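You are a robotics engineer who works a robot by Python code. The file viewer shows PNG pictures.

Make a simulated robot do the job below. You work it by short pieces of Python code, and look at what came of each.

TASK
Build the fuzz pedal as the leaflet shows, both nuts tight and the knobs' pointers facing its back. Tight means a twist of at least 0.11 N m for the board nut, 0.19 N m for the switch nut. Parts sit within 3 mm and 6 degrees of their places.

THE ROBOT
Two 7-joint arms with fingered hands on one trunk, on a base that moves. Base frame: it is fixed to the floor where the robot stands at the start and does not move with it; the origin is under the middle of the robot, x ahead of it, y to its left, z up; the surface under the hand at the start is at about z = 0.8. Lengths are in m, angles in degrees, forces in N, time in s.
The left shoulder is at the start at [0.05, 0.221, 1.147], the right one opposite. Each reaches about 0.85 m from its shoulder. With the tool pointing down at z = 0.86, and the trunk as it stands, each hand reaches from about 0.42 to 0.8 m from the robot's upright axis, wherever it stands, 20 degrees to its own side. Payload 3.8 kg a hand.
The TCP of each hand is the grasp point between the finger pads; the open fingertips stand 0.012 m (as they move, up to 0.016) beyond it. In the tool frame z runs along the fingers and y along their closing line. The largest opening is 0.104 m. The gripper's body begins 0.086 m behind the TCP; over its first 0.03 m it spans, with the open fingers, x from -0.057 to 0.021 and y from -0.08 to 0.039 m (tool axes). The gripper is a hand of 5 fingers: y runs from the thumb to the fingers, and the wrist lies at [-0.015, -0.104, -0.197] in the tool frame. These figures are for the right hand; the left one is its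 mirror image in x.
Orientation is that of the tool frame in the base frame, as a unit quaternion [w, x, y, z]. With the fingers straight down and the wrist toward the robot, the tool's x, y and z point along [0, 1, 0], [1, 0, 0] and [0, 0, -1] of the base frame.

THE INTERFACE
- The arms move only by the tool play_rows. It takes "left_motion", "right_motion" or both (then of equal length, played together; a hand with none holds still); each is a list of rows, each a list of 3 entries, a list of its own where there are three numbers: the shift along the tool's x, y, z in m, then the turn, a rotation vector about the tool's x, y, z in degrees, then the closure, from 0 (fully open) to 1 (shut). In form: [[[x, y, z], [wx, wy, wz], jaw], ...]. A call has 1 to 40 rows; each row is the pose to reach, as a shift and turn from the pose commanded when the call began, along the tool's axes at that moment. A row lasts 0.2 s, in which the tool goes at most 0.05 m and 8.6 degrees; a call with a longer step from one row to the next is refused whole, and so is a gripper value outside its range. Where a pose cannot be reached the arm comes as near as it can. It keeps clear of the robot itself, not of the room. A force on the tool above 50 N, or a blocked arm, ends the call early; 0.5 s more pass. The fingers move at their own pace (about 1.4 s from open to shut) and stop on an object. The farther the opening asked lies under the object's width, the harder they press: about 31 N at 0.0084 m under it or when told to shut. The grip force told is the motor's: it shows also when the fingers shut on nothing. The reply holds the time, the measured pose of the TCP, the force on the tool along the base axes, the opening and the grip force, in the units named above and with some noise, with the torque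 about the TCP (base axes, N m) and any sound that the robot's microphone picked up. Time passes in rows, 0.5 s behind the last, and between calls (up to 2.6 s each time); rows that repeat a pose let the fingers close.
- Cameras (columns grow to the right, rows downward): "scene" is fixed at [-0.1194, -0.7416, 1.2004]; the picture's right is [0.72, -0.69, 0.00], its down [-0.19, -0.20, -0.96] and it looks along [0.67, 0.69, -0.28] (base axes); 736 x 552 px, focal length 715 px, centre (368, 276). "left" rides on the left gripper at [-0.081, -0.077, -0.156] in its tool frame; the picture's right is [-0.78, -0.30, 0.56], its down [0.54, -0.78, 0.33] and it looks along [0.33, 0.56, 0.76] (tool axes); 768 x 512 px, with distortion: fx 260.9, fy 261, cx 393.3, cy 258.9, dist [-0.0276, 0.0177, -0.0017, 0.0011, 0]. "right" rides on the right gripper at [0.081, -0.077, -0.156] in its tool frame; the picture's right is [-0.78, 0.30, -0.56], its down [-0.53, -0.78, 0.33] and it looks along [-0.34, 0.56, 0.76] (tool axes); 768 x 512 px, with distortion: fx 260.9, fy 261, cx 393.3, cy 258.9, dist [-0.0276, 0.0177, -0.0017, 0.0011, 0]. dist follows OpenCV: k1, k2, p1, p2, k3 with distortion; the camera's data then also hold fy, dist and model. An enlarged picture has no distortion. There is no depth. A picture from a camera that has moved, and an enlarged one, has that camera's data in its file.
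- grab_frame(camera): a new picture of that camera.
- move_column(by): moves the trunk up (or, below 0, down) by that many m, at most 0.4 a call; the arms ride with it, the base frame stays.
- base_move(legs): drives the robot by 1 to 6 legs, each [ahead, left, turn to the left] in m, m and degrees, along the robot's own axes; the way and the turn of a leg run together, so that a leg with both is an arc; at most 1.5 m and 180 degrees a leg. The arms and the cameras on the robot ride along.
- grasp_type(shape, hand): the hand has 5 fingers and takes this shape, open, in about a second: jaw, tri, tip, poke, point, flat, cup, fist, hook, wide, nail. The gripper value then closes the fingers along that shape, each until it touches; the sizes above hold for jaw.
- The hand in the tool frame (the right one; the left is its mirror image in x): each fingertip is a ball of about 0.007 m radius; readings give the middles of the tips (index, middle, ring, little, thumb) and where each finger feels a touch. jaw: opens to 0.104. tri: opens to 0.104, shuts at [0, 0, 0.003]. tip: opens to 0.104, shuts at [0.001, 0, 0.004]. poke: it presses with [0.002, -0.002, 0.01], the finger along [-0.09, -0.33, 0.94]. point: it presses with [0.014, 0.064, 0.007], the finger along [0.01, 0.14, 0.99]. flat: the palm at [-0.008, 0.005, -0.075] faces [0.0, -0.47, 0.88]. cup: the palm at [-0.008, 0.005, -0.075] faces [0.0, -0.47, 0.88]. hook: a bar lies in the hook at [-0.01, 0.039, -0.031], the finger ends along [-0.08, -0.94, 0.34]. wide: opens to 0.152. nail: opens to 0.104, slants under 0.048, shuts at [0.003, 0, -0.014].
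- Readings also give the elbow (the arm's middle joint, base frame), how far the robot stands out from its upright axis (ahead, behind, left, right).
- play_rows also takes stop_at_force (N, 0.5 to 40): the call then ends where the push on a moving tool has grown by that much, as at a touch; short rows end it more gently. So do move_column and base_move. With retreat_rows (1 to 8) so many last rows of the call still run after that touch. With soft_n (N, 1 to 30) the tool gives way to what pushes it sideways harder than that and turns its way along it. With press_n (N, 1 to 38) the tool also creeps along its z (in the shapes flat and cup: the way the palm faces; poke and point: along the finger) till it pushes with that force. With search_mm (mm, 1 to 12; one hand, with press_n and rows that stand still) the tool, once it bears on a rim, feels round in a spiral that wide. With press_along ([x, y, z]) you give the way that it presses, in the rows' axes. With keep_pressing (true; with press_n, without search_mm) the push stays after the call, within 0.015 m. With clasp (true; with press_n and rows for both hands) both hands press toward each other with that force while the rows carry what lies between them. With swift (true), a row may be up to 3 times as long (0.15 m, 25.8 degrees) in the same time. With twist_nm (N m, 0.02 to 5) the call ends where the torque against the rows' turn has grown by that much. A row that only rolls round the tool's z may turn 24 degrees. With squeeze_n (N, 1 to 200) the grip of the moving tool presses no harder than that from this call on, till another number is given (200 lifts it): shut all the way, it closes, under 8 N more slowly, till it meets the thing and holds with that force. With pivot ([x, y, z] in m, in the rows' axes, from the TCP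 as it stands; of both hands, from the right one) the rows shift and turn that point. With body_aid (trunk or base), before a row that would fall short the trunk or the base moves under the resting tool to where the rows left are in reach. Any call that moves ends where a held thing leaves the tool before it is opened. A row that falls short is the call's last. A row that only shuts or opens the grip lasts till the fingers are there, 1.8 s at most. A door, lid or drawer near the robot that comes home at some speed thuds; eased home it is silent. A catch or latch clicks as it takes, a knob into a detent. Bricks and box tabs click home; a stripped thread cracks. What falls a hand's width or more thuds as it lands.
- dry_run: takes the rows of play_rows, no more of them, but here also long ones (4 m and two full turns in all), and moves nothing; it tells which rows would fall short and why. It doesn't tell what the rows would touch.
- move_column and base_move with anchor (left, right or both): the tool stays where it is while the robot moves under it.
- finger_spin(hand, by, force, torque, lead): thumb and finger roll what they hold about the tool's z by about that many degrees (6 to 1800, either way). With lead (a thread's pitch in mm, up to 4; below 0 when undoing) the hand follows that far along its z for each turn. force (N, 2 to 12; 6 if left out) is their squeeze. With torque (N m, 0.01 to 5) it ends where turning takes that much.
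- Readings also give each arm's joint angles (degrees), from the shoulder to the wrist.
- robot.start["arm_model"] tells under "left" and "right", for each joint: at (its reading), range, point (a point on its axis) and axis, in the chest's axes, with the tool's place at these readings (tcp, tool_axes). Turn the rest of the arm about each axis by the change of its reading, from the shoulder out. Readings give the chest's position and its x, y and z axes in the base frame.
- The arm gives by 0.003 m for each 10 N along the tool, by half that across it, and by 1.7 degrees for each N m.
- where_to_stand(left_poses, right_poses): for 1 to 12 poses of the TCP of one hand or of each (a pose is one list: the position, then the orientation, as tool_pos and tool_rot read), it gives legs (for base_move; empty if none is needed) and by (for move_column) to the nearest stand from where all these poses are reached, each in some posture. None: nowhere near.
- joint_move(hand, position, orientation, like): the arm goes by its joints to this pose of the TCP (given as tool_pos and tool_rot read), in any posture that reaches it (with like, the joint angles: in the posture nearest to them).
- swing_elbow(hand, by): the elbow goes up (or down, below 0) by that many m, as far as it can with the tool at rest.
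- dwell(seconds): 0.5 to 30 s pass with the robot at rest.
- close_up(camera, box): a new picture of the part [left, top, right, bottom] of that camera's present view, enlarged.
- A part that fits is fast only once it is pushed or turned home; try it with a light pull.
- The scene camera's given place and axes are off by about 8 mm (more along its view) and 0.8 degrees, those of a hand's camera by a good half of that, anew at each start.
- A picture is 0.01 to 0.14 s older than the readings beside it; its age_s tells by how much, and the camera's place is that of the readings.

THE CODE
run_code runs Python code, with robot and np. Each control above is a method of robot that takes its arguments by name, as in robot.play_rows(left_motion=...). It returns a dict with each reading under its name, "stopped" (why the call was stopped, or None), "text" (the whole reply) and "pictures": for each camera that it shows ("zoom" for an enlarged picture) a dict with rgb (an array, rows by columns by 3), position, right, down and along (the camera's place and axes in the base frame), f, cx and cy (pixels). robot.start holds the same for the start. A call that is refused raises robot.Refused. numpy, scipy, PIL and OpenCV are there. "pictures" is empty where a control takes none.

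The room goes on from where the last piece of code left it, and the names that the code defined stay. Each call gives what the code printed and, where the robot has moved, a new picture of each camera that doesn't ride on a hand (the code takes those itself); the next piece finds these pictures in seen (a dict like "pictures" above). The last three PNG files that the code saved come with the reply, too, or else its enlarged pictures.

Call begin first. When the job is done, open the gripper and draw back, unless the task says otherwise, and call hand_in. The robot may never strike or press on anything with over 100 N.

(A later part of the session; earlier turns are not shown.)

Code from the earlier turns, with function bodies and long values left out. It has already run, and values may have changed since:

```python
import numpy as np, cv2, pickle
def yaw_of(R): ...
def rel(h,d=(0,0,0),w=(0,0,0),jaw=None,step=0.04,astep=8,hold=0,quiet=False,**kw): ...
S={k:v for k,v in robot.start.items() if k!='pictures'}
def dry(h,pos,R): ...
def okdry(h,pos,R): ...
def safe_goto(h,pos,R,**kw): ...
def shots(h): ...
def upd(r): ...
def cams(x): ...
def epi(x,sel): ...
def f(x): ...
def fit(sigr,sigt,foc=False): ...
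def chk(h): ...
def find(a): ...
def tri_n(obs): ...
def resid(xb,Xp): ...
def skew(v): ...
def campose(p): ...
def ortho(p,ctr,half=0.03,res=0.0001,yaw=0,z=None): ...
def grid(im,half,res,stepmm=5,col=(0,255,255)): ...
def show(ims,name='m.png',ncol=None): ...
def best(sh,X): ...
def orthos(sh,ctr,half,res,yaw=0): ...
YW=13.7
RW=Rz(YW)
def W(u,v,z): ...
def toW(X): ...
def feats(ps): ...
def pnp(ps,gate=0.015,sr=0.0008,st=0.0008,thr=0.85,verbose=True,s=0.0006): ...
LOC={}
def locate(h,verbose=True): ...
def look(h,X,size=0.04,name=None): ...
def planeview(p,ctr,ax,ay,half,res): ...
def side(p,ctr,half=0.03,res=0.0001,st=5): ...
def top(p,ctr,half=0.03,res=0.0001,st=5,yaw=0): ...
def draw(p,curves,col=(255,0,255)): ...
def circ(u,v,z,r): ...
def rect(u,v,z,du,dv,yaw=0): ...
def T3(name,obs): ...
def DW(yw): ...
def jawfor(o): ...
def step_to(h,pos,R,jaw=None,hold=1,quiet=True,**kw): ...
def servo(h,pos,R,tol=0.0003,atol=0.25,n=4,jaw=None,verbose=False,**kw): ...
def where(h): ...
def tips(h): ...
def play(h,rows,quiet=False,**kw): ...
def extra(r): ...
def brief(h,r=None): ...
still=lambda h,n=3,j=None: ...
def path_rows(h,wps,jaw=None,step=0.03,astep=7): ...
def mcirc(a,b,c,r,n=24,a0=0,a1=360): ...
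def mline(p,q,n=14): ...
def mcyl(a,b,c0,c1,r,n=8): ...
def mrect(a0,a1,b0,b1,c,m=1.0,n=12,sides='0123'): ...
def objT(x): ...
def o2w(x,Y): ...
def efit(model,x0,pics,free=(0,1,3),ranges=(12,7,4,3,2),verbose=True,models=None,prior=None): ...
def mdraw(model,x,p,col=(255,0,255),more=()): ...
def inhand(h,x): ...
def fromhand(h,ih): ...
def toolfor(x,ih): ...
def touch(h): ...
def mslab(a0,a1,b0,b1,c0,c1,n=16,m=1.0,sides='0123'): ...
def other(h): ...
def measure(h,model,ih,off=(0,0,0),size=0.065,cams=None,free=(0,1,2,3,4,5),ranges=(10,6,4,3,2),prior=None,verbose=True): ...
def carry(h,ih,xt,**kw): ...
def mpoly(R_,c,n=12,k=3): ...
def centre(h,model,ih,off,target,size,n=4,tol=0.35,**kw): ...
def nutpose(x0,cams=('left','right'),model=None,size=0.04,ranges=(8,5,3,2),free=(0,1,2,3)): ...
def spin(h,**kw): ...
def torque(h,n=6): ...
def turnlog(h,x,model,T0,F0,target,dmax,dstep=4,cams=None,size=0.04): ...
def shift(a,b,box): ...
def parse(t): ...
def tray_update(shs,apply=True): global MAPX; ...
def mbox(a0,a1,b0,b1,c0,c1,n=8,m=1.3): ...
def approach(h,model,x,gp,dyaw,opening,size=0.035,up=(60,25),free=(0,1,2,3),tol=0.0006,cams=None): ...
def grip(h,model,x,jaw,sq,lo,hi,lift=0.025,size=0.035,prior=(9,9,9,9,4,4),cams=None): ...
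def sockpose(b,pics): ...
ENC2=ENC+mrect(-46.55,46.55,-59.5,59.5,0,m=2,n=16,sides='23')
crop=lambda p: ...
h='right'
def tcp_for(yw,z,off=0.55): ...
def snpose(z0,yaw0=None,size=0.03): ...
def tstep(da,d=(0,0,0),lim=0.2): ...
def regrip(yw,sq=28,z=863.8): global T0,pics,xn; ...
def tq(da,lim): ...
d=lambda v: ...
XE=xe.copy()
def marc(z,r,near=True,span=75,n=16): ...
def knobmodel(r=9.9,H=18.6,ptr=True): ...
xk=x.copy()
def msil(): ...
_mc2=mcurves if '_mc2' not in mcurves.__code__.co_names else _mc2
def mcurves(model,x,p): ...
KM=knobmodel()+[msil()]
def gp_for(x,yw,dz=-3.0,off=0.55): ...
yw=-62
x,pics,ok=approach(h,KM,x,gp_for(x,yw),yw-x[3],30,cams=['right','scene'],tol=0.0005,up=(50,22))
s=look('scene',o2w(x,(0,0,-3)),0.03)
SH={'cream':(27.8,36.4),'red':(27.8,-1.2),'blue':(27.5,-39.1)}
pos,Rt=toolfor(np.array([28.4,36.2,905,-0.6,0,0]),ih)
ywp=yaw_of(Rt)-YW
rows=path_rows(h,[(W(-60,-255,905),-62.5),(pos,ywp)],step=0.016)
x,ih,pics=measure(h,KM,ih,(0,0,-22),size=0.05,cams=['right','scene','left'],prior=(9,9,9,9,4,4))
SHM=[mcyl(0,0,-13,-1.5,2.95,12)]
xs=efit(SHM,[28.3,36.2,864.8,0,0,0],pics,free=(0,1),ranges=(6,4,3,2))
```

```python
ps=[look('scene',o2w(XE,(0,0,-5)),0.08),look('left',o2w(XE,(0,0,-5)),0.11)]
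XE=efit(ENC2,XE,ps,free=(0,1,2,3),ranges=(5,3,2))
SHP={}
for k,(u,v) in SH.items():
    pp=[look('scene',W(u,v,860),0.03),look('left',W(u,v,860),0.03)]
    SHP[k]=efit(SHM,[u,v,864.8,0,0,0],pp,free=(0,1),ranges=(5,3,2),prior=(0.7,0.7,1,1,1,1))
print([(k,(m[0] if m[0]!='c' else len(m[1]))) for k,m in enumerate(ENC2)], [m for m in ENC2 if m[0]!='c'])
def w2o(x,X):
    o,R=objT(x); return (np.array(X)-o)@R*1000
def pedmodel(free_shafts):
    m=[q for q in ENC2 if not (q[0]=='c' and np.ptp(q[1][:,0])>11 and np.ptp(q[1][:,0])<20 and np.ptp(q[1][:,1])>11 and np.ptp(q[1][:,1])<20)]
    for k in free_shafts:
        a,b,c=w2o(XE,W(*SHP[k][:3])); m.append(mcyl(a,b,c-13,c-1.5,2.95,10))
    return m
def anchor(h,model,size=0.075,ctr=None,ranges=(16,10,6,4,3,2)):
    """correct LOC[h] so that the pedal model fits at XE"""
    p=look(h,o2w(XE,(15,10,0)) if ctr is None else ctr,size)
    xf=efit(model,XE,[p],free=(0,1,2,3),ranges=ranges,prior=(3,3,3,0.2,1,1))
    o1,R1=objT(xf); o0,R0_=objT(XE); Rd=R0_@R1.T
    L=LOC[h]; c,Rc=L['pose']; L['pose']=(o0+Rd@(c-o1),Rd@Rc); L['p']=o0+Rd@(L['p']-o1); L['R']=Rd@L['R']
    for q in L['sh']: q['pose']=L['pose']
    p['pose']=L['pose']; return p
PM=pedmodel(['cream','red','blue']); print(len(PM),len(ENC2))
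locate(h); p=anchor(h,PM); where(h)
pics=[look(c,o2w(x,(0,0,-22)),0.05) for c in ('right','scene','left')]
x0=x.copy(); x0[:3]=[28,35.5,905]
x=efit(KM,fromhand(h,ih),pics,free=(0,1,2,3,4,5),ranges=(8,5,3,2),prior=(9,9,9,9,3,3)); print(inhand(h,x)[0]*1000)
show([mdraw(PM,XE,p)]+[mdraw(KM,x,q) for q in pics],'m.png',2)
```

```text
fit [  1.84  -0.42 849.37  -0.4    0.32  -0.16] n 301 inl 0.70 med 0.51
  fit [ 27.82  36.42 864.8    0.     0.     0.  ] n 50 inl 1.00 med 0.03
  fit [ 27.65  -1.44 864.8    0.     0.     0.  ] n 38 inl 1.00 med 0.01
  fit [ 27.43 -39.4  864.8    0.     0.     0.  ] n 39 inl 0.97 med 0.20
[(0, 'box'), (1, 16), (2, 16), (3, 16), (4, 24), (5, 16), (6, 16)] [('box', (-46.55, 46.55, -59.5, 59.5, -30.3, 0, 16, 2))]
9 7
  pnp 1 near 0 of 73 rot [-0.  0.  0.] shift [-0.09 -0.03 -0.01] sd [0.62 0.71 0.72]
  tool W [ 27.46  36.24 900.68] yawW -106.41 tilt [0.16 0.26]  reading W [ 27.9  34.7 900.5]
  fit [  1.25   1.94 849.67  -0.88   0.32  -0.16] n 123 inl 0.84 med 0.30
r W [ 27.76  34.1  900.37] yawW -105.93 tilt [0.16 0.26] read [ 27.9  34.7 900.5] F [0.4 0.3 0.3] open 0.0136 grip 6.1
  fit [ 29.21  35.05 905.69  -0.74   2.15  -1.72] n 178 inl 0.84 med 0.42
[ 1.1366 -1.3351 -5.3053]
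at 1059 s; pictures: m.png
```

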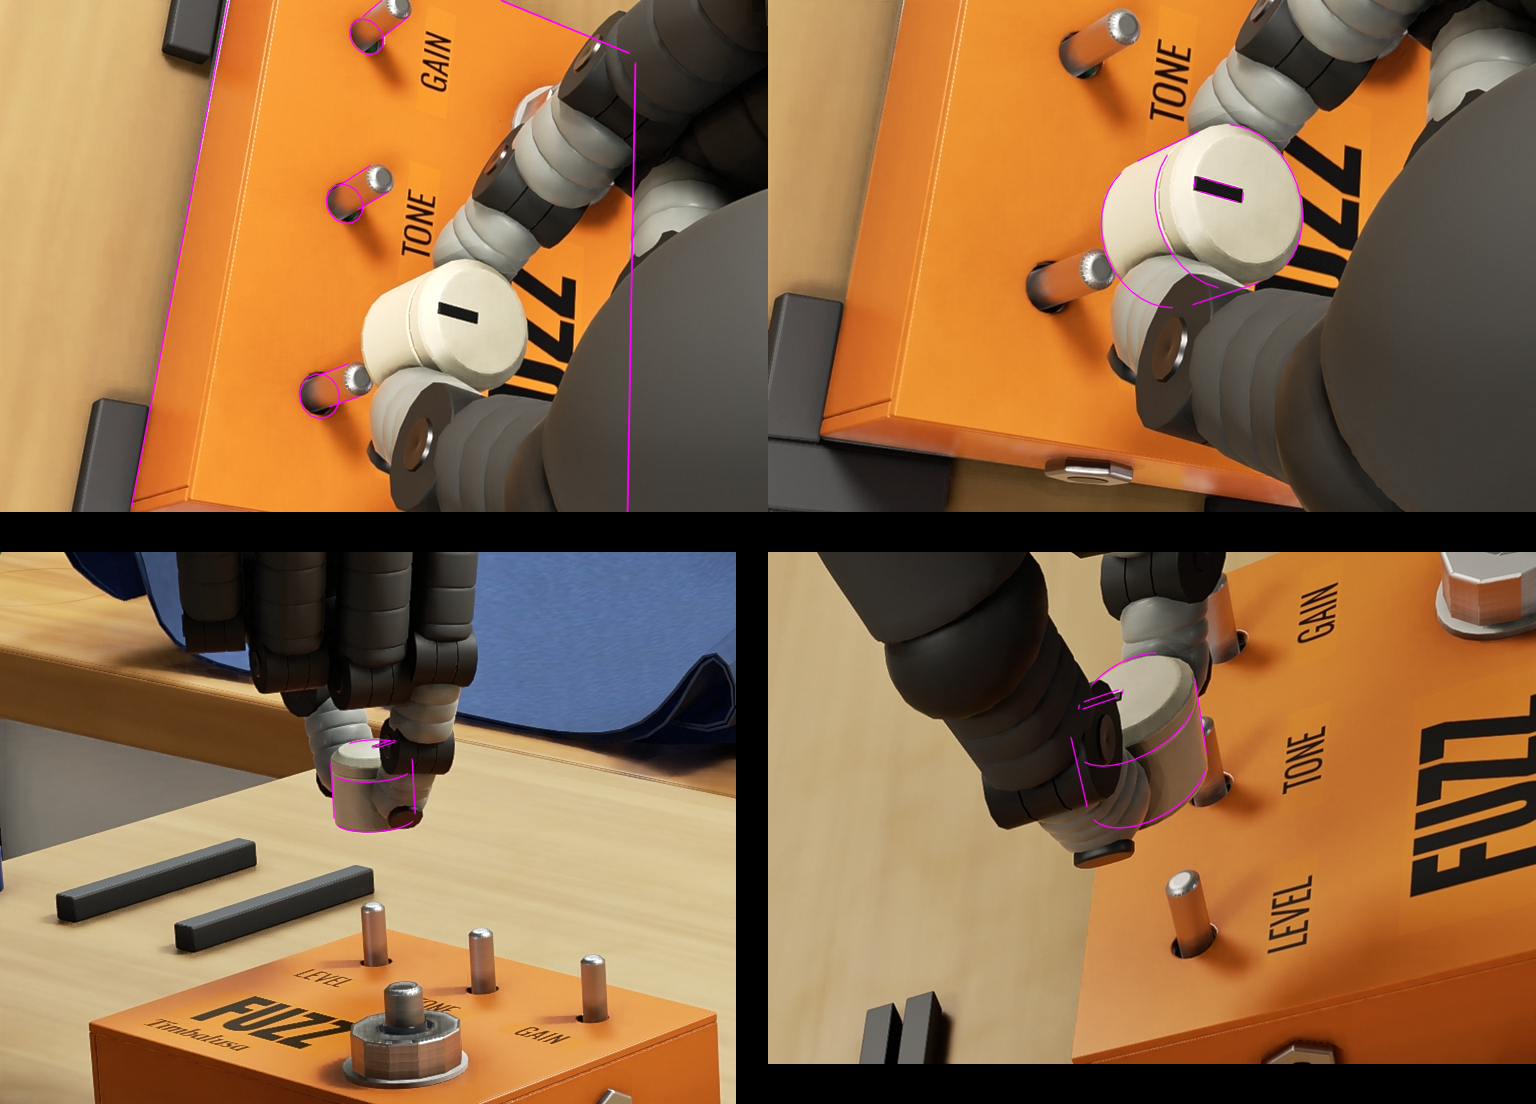

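```python
def measure2(h,model,ih,PM,off=(0,0,-14),size=0.035,cams=None,prior=(9,9,9,9,2,2),free=(0,1,2,3,4,5)):
    locate(h,verbose=False); anchor(h,PM); x=fromhand(h,ih); pics=[]
    for c in cams or [h,'scene',other(h)]:
        if c!=h and c!='scene' and LOC.get(c,{}).get('t')!=S['t']: locate(c,verbose=False)
        pics.append(look(c,o2w(x,off),size))
    x=efit(model,x,pics,free=free,ranges=(8,5,3,2),prior=prior); ih=inhand(h,x)
    print('   in hand',(ih[0]*1000).round(2),'bottom',toW(o2w(x,(0,0,-18.6))).round(2),'open',S[h+'_opening'],S[h+'_gripper_force'])
    return x,ih,pics
def over(k,pics,x,model=None): 
    return [draw(p,[o2w(x,cu) for cu in mcurves(model or KM,x,p)]+[o2w(SHP[k],cu) for cu in mcurves(SHM,SHP[k],p)]) for p in pics]
k='cream'
b=toW(o2w(x,(0,0,-18.6))); e=np.r_[SHP[k][:2],868]-b; print(e)
rel(h,RW@e/1000,step=0.004,hold=3,stop_at_force=2,quiet=True)
x,ih,pics=measure2(h,KM,ih,PM)
show(over(k,pics,x),'m.png',2)
```

```text
[ -1.9394   0.6754 -19.1087]
  fit [  2.46   1.73 850.1   -1.1    0.32  -0.16] n 110 inl 0.83 med 0.45
  fit [ 27.18  35.48 886.92  -0.04   1.93  -1.48] n 184 inl 0.77 med 0.40
   in hand [ 1.1  -1.26 -5.21] bottom [ 27.66  36.11 868.33] open 0.0136 5.9
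at 1060 s; pictures: scene, m.png
```

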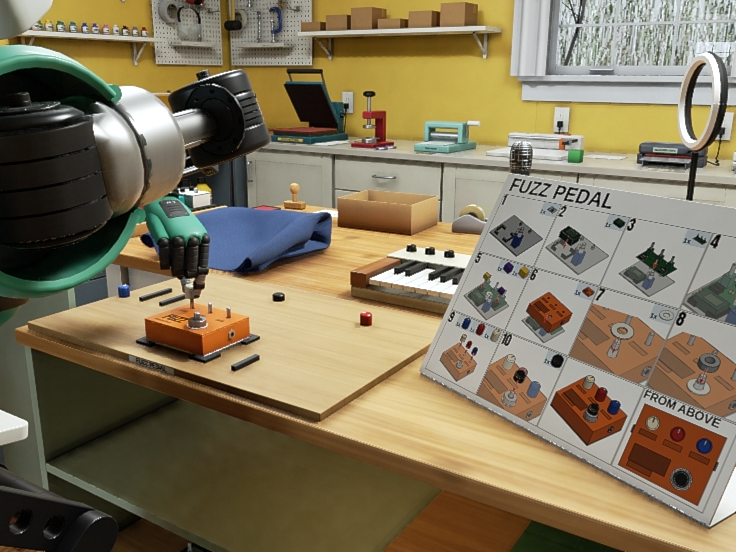

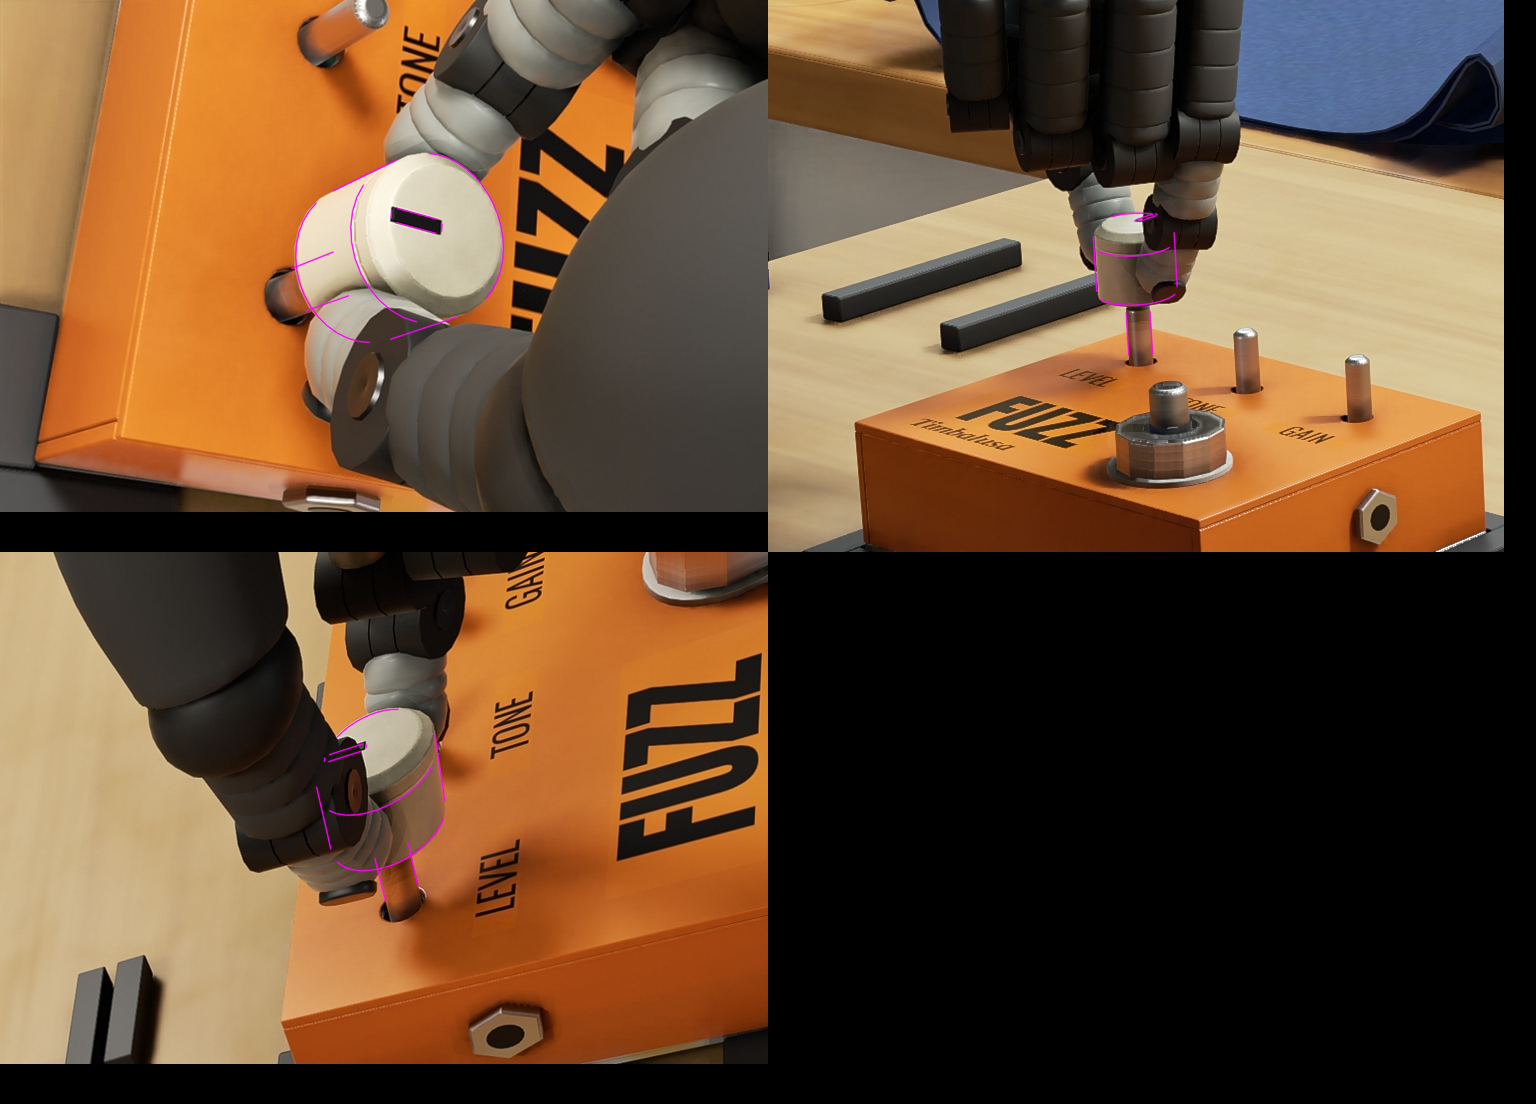

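```python
xt=np.array([SHP[k][0],SHP[k][1],867+18.6,-0.4,0.3,-0.2])
r=carry(h,ih,xt,step=0.001,astep=1,hold=3,stop_at_force=2)
x,ih,pics=measure2(h,KM,ih,PM)
show(over(k,pics,x),'m.png',2)
```

```text
fit [  2.61   0.72 851.9   -1.09   0.32  -0.16] n 105 inl 0.86 med 0.41
  fit [ 28.06  37.17 885.73  -0.38   0.37  -0.33] n 185 inl 0.77 med 0.46
   in hand [ 1.29 -1.45 -5.58] bottom [ 28.17  37.29 867.13] open 0.0136 5.5
at 1062 s; pictures: scene, m.png
```

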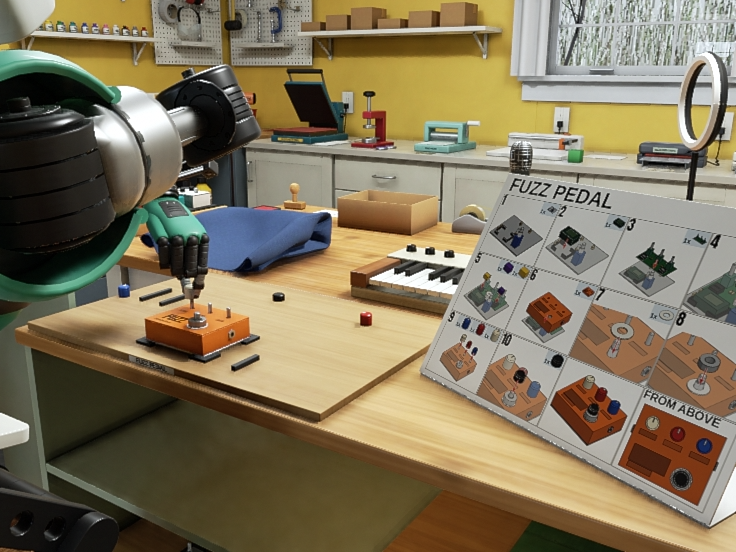

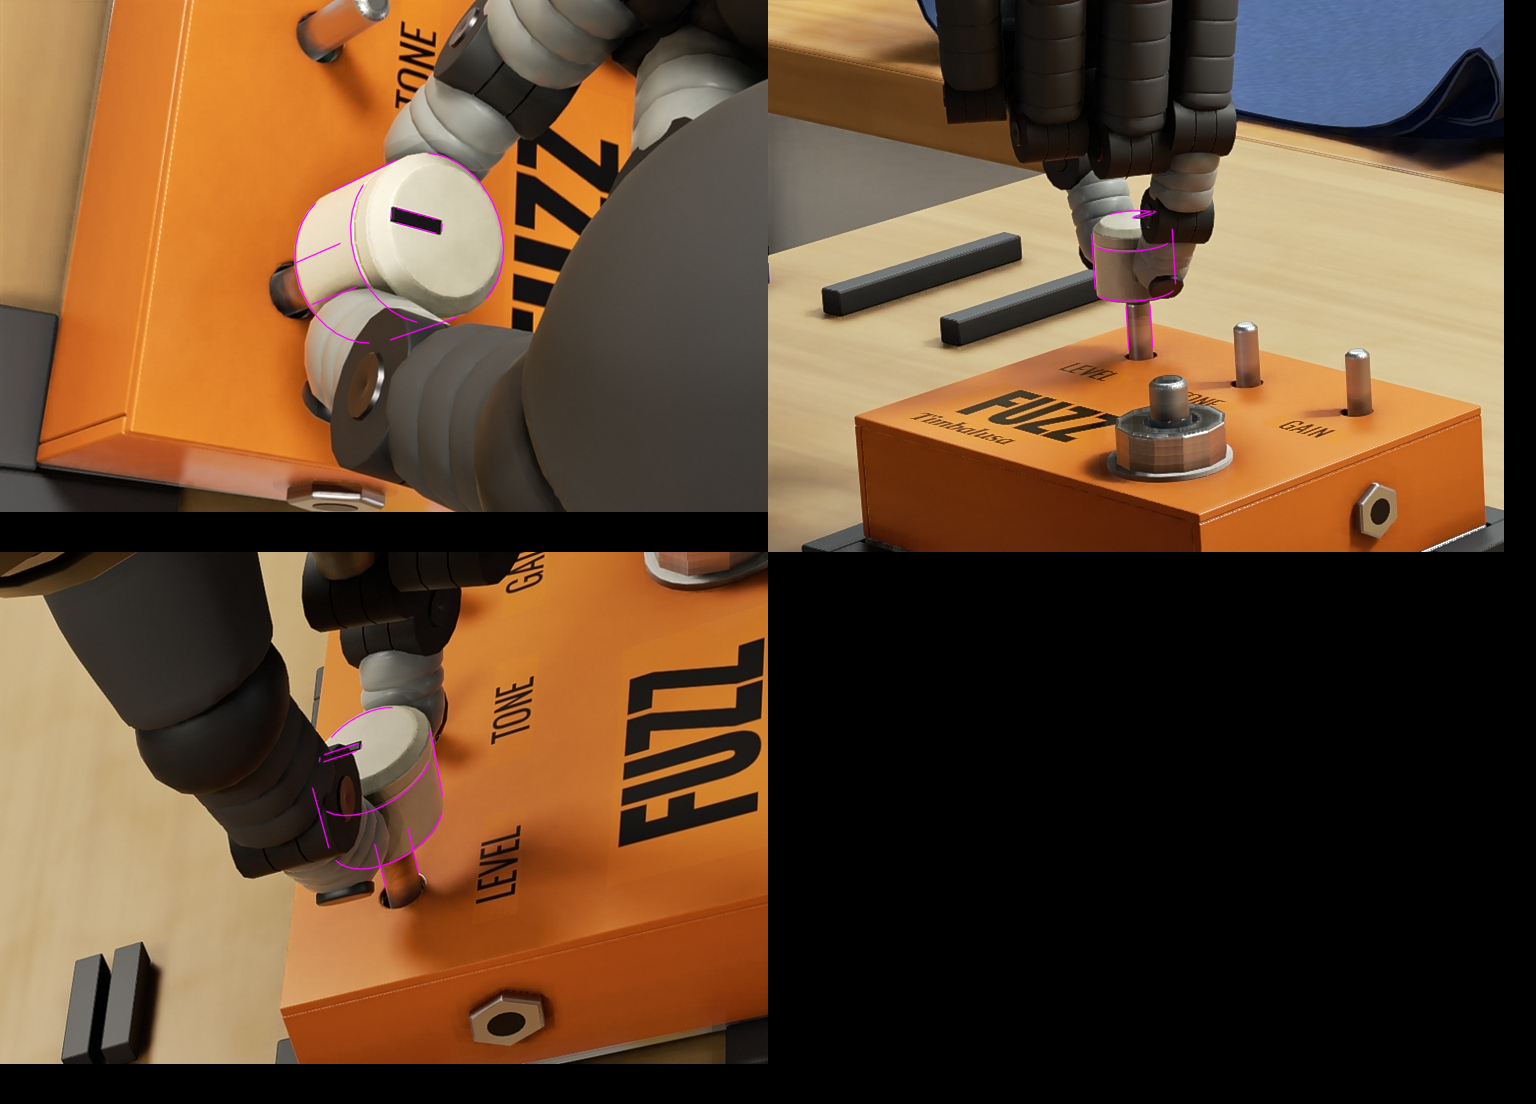

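```python
def nudge(h,k,x,z,g=0.8,H=18.6,**kw):
    b=toW(o2w(x,(0,0,-H))); e=np.r_[SHP[k][:2],z]-b; e[:2]*=g; print('   move',e.round(2))
    return rel(h,RW@e/1000,step=0.001,hold=3,stop_at_force=kw.pop('f',2),**kw)
for i in range(3):
    b=toW(o2w(x,(0,0,-18.6)))
    if np.linalg.norm(b[:2]-SHP[k][:2])<0.35: break
    nudge(h,k,x,866.3,quiet=True); x,ih,pics=measure2(h,KM,ih,PM)
r=nudge(h,k,x,860.5,g=0.3); x,ih,pics=measure2(h,KM,ih,PM)
show(over(k,pics,x),'m.png',2)
```

```text
move [-0.28 -0.7  -0.83]
  fit [  1.93   1.15 850.87  -1.27   0.32  -0.16] n 107 inl 0.84 med 0.44
  fit [ 27.61  36.5  885.19  -0.81  -0.07   0.09] n 183 inl 0.73 med 0.46
   in hand [ 1.03 -1.18 -5.1 ] bottom [ 27.58  36.48 866.59] open 0.0136 6.0
   move [ 0.07 -0.02 -6.09]
r t 1065.4 readW [ 27.2  35.4 873.1] yawW -106.9 F [-0.2  0.2  0.3] T [-0.03, -0.04, 0.0] open 0.0136 grip 6.2
  fit [  0.96   0.57 850.67  -1.19   0.32  -0.16] n 106 inl 0.80 med 0.37
  fit [ 27.85  36.66 878.5   -0.74   0.35  -0.13] n 188 inl 0.74 med 0.50
   in hand [ 1.23 -1.44 -5.49] bottom [ 27.89  36.77 859.9 ] open 0.0136 6.2
at 1065 s; pictures: scene, m.png
```

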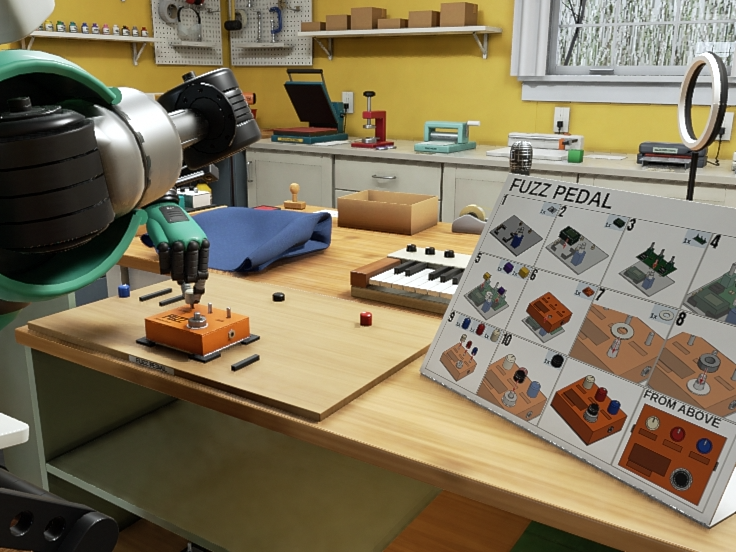

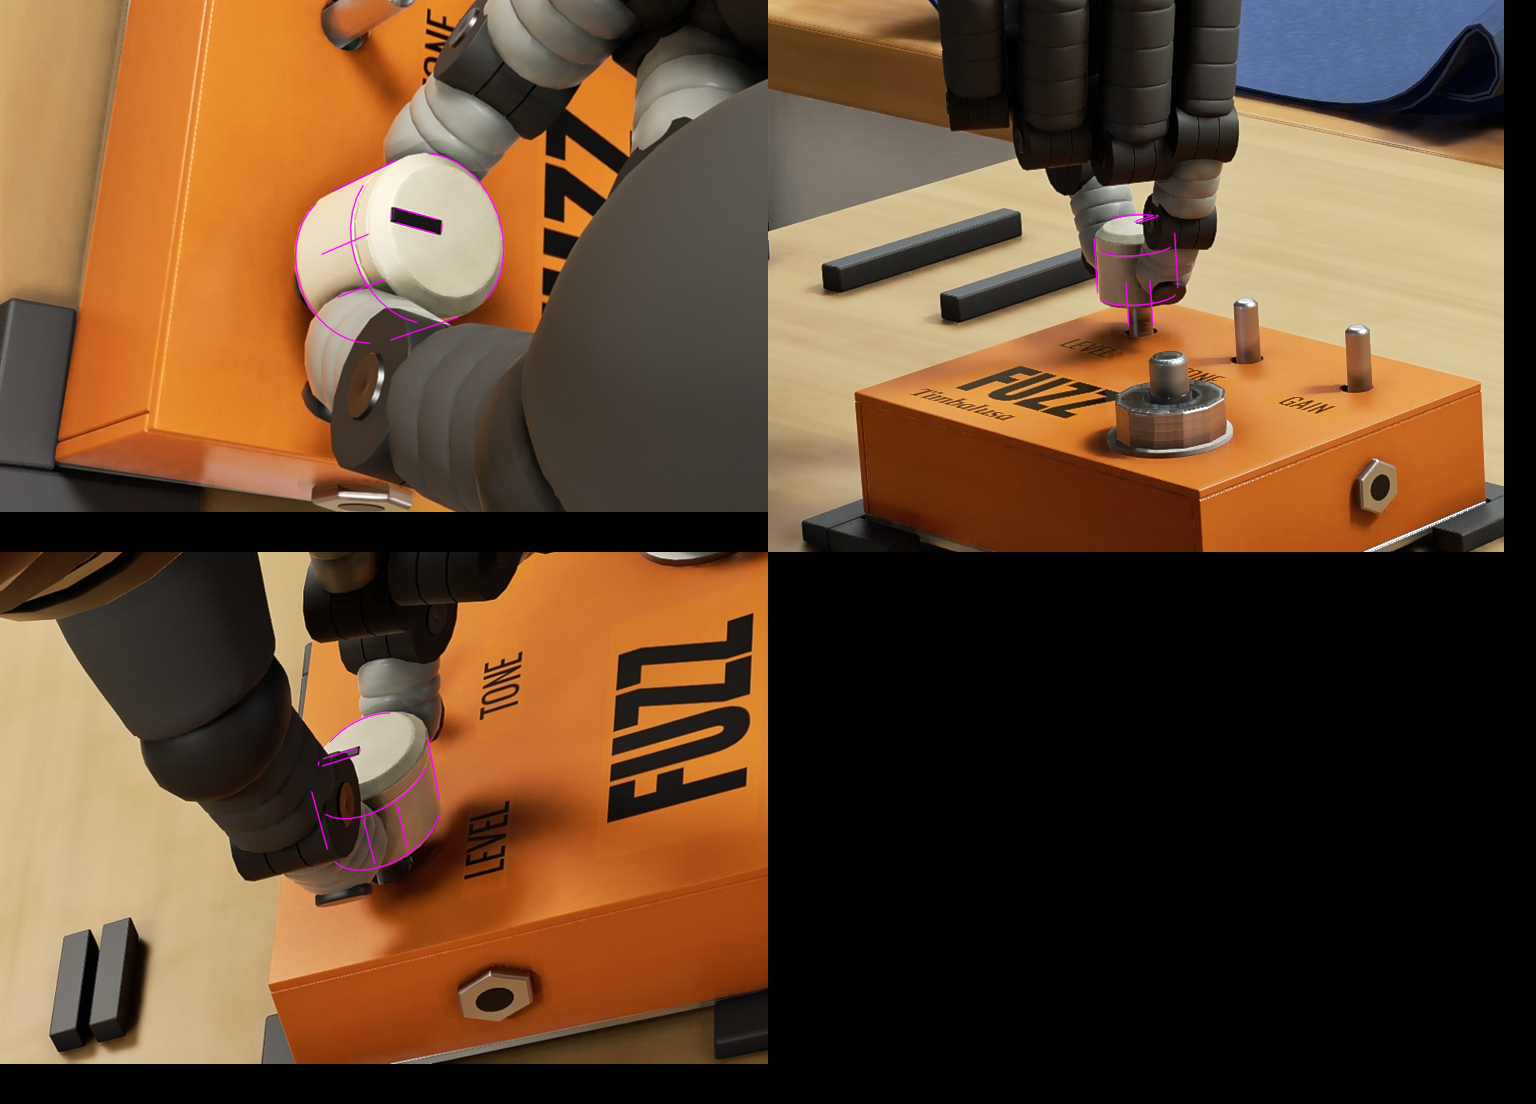

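```python
r=nudge(h,k,x,850.5,g=0.5,f=3); x,ih,pics=measure2(h,KM,ih,pedmodel(['red','blue'])); touch(h); print(torque(h,2))
show([mdraw(KM,x,p) for p in pics],'m.png',2)
```

```text
move [-0.03 -0.17 -9.4 ]
r t 1068.7 readW [ 27.8  35.9 864.3] yawW -106.9 F [ 0.  -0.2  1.2] T [0.03, -0.03, -0.01] open 0.0135 grip 5.9
  fit [  0.93   0.87 848.67  -1.29   0.32  -0.16] n 97 inl 0.90 med 0.36
  fit [ 27.62  36.83 870.53   0.71   0.24   0.08] n 194 inl 0.73 med 0.47
   in hand [ 1.07 -1.36 -5.54] bottom [ 27.6   36.91 851.93] open 0.0135 5.9
  touch [[0.001, 0.0081, 0.0042], None, None, None, [-0.0004, -0.0112, 0.002]]
(array([0.006 , 0.0037, 0.    ]), array([0.8058, 1.3423, 1.405 ]))
at 1070 s; pictures: scene, m.png
```

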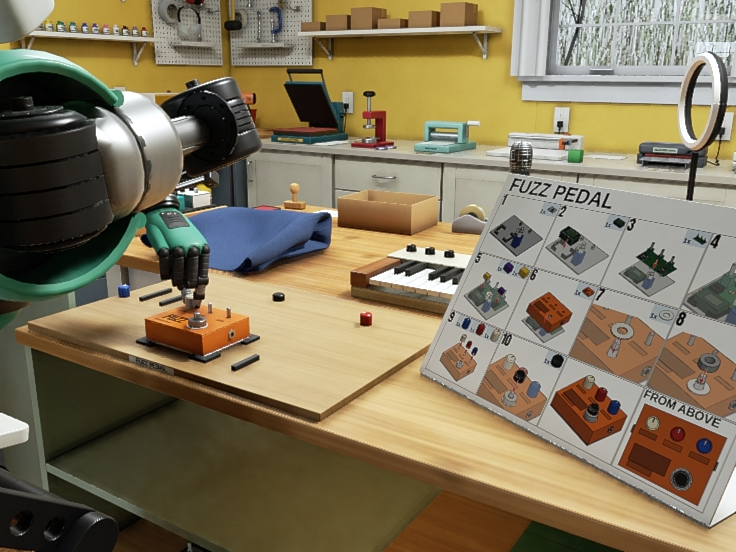

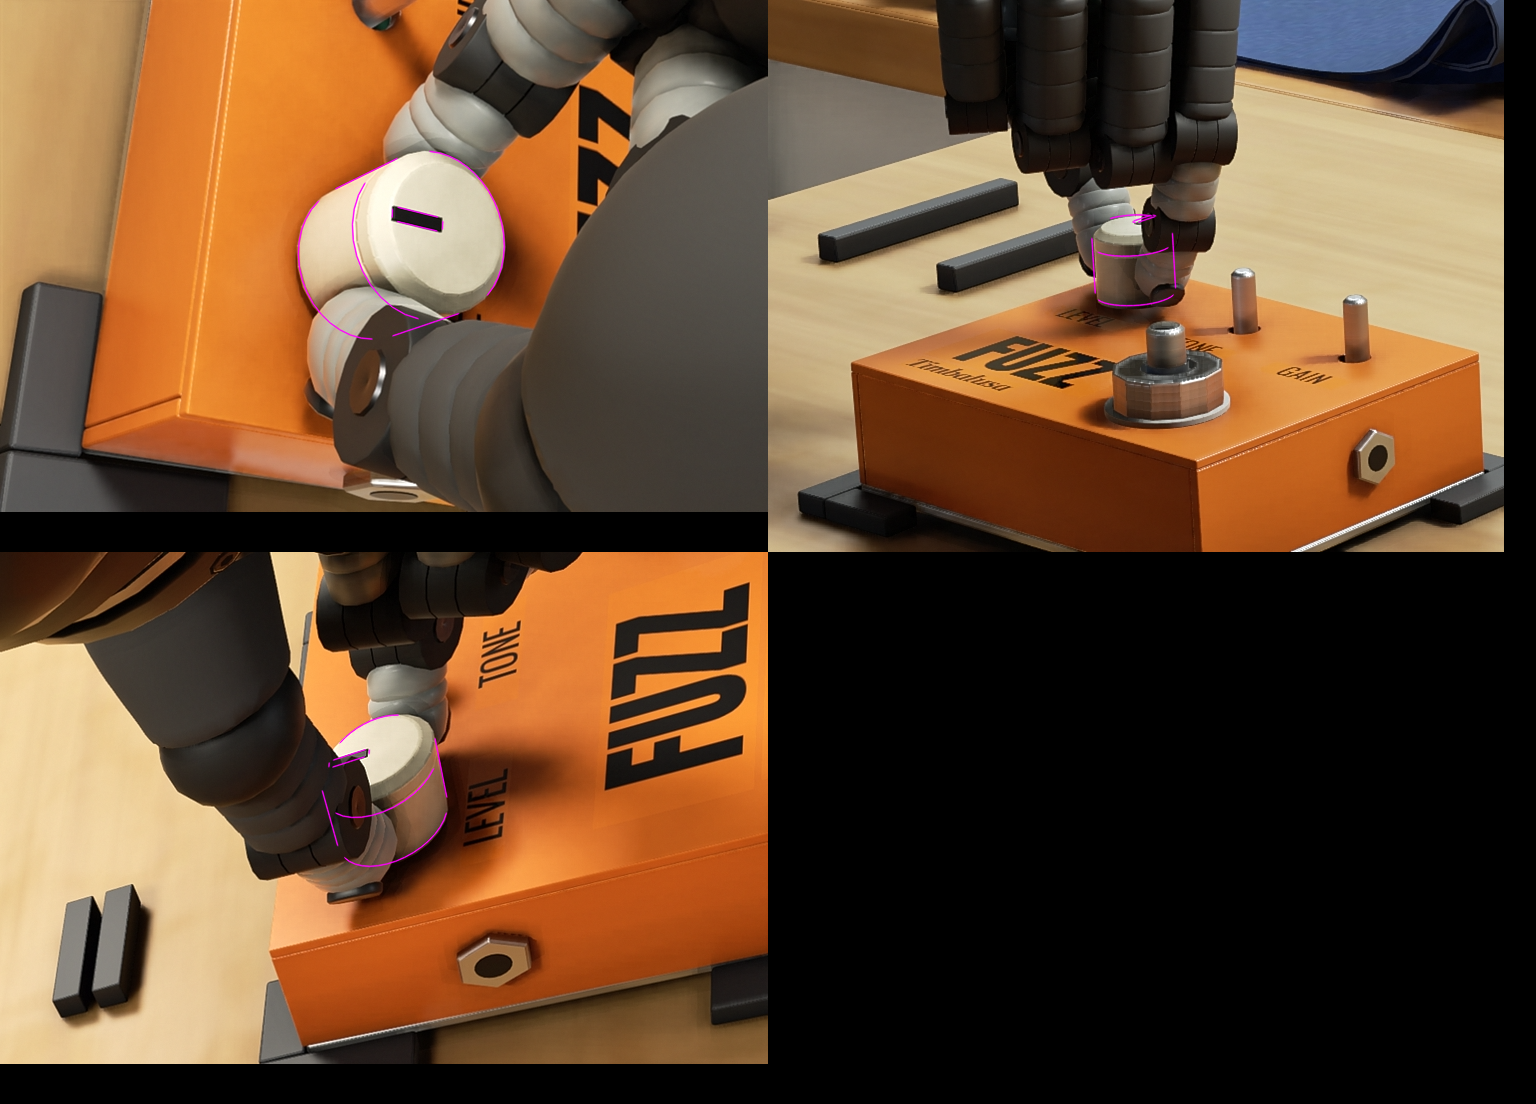

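```python
r=rel(h,RW@np.array([0.1,0.1,-1.6])/1000,step=0.0004,hold=3,stop_at_force=5); touch(h); print(torque(h,2))
x,ih,pics=measure2(h,KM,ih,pedmodel(['red','blue']))
show([mdraw(KM,x,p) for p in pics],'m.png',2)
```

```text
r t 1071.4 readW [ 26.3  35.8 864.6] yawW -106.9 F [0.9 1.2 5.3] T [0.03, 0.01, -0.04] open 0.0138 grip 6.4
   > heard: snap
  touch [[0.0003, 0.0076, 0.0038], None, None, None, [0.0005, -0.0105, 0.0029]]
(array([ 0.0159, -0.0193,  0.025 ]), array([0.7119, 1.2314, 5.345 ]))
  fit [  0.91   0.72 848.46  -1.33   0.32  -0.16] n 93 inl 0.86 med 0.29
  fit [ 27.43  37.05 870.67   0.49  -0.38   0.26] n 193 inl 0.70 med 0.44
   in hand [ 1.   -1.29 -6.02] bottom [ 27.35  36.92 852.07] open 0.0138 5.6
at 1072 s; pictures: scene, m.png
```

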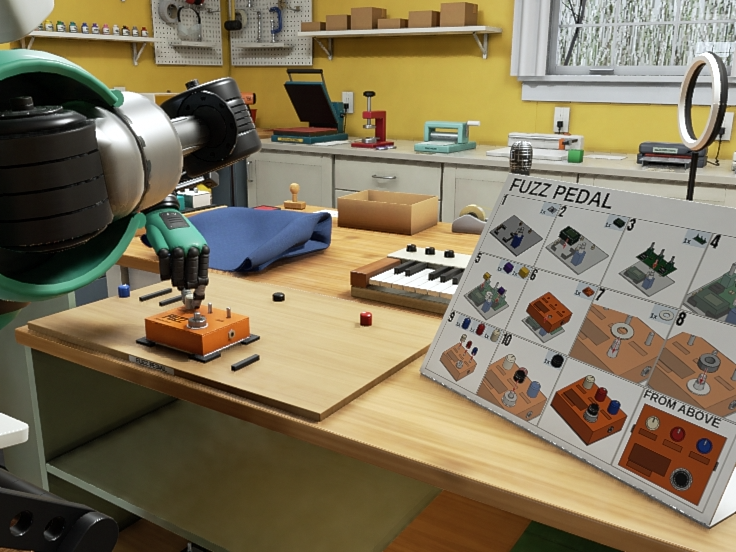

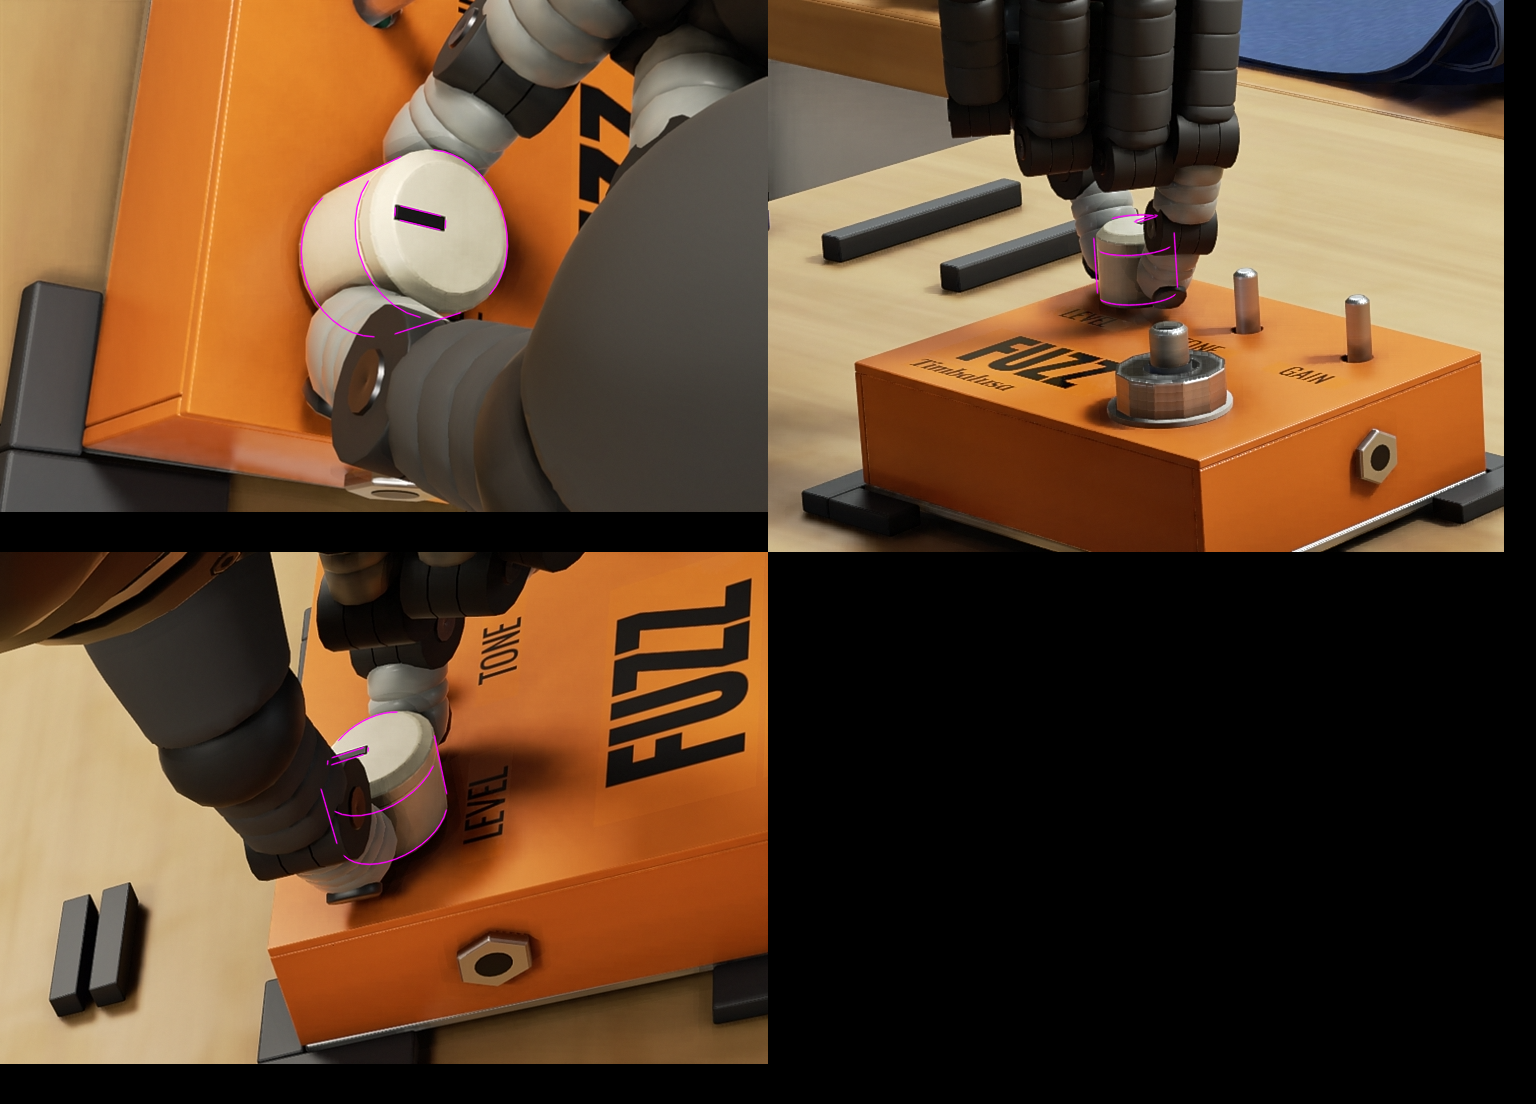

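```python
r=rel(h,[0,0,0.0025],step=0.0005,hold=2); print(torque(h,2))
r=rel(h,[0,0,-0.0003],jaw=jawfor(26),hold=3)
rel(h,[0,0,0.05],step=0.006,hold=2,stop_at_force=4)
locate('left',verbose=False); locate(h,verbose=False); anchor(h,pedmodel(['red','blue']))
pics=[look(c,o2w(x,(0,0,-8)),0.035) for c in ('right','scene','left')]
XK={}; XK['cream']=efit(KM,x,pics,free=(0,1,2,3),ranges=(6,4,3,2))
ims=[mdraw(KM,XK['cream'],p) for p in pics]
r=safe_goto(h,W(60,-60,935),DW(-70),jaw=jawfor(31))
r=safe_goto(h,W(198,-168,890),DW(20),hold=2)
locate(h); X=W(200,-166,824); pics=[look(h,X,0.035),look('scene',X,0.03)]
show(ims+[pics[0]['rgb'],pics[1]['rgb']],'m.png',2)
```

```text
r t 1073.9 readW [ 26.   34.1 864.4] yawW -106.9 F [2.  0.1 1.7] T [-0.01, -0.01, -0.02] open 0.0138 grip 5.6
(array([ 0.0013, -0.0158, -0.01  ]), array([2.2425, 0.5856, 2.115 ]))
r t 1076.8 readW [ 26.2  33.9 863.9] yawW -106.9 F [ 0.1  0.  -0.1] T [-0.02, -0.02, -0.01] open 0.0246 grip 0.1
r t 1079.7 readW [ 25.7  35.  913.5] yawW -106.9 F [-0.2  0.2  0.2] T [-0.02, -0.05, 0.02] open 0.0246 grip 0.1
  fit [  0.7   -0.47 850.26  -1.18   0.32  -0.16] n 92 inl 0.85 med 0.28
  fit [ 27.62  37.01 870.79  -0.52  -0.38   0.26] n 247 inl 0.67 med 0.65
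r t 1081.8 readW [ 60.2 -60.1 936.9] yawW -70.1 F [ 0.1  0.7 -0.5] T [-0.01, 0.01, 0.02] open 0.0281 grip 0.1
r t 1085.3 readW [ 198.3 -167.8  888.5] yawW 20.0 F [ 0.2  0.2 -0.1] T [0.03, -0.02, 0.0] open 0.0281 grip 0.1
  pnp 129 near 14 of 303 rot [ 0.06  0.05 -0.04] shift [-0.75 -0.46  0.06] sd [0.21 0.22 0.34]
  tool W [ 198.23 -168.16  890.27] yawW 19.96 tilt [-0.31  0.17]  reading W [ 198.3 -167.8  888.5]
at 1085 s; pictures: scene, m.png
```

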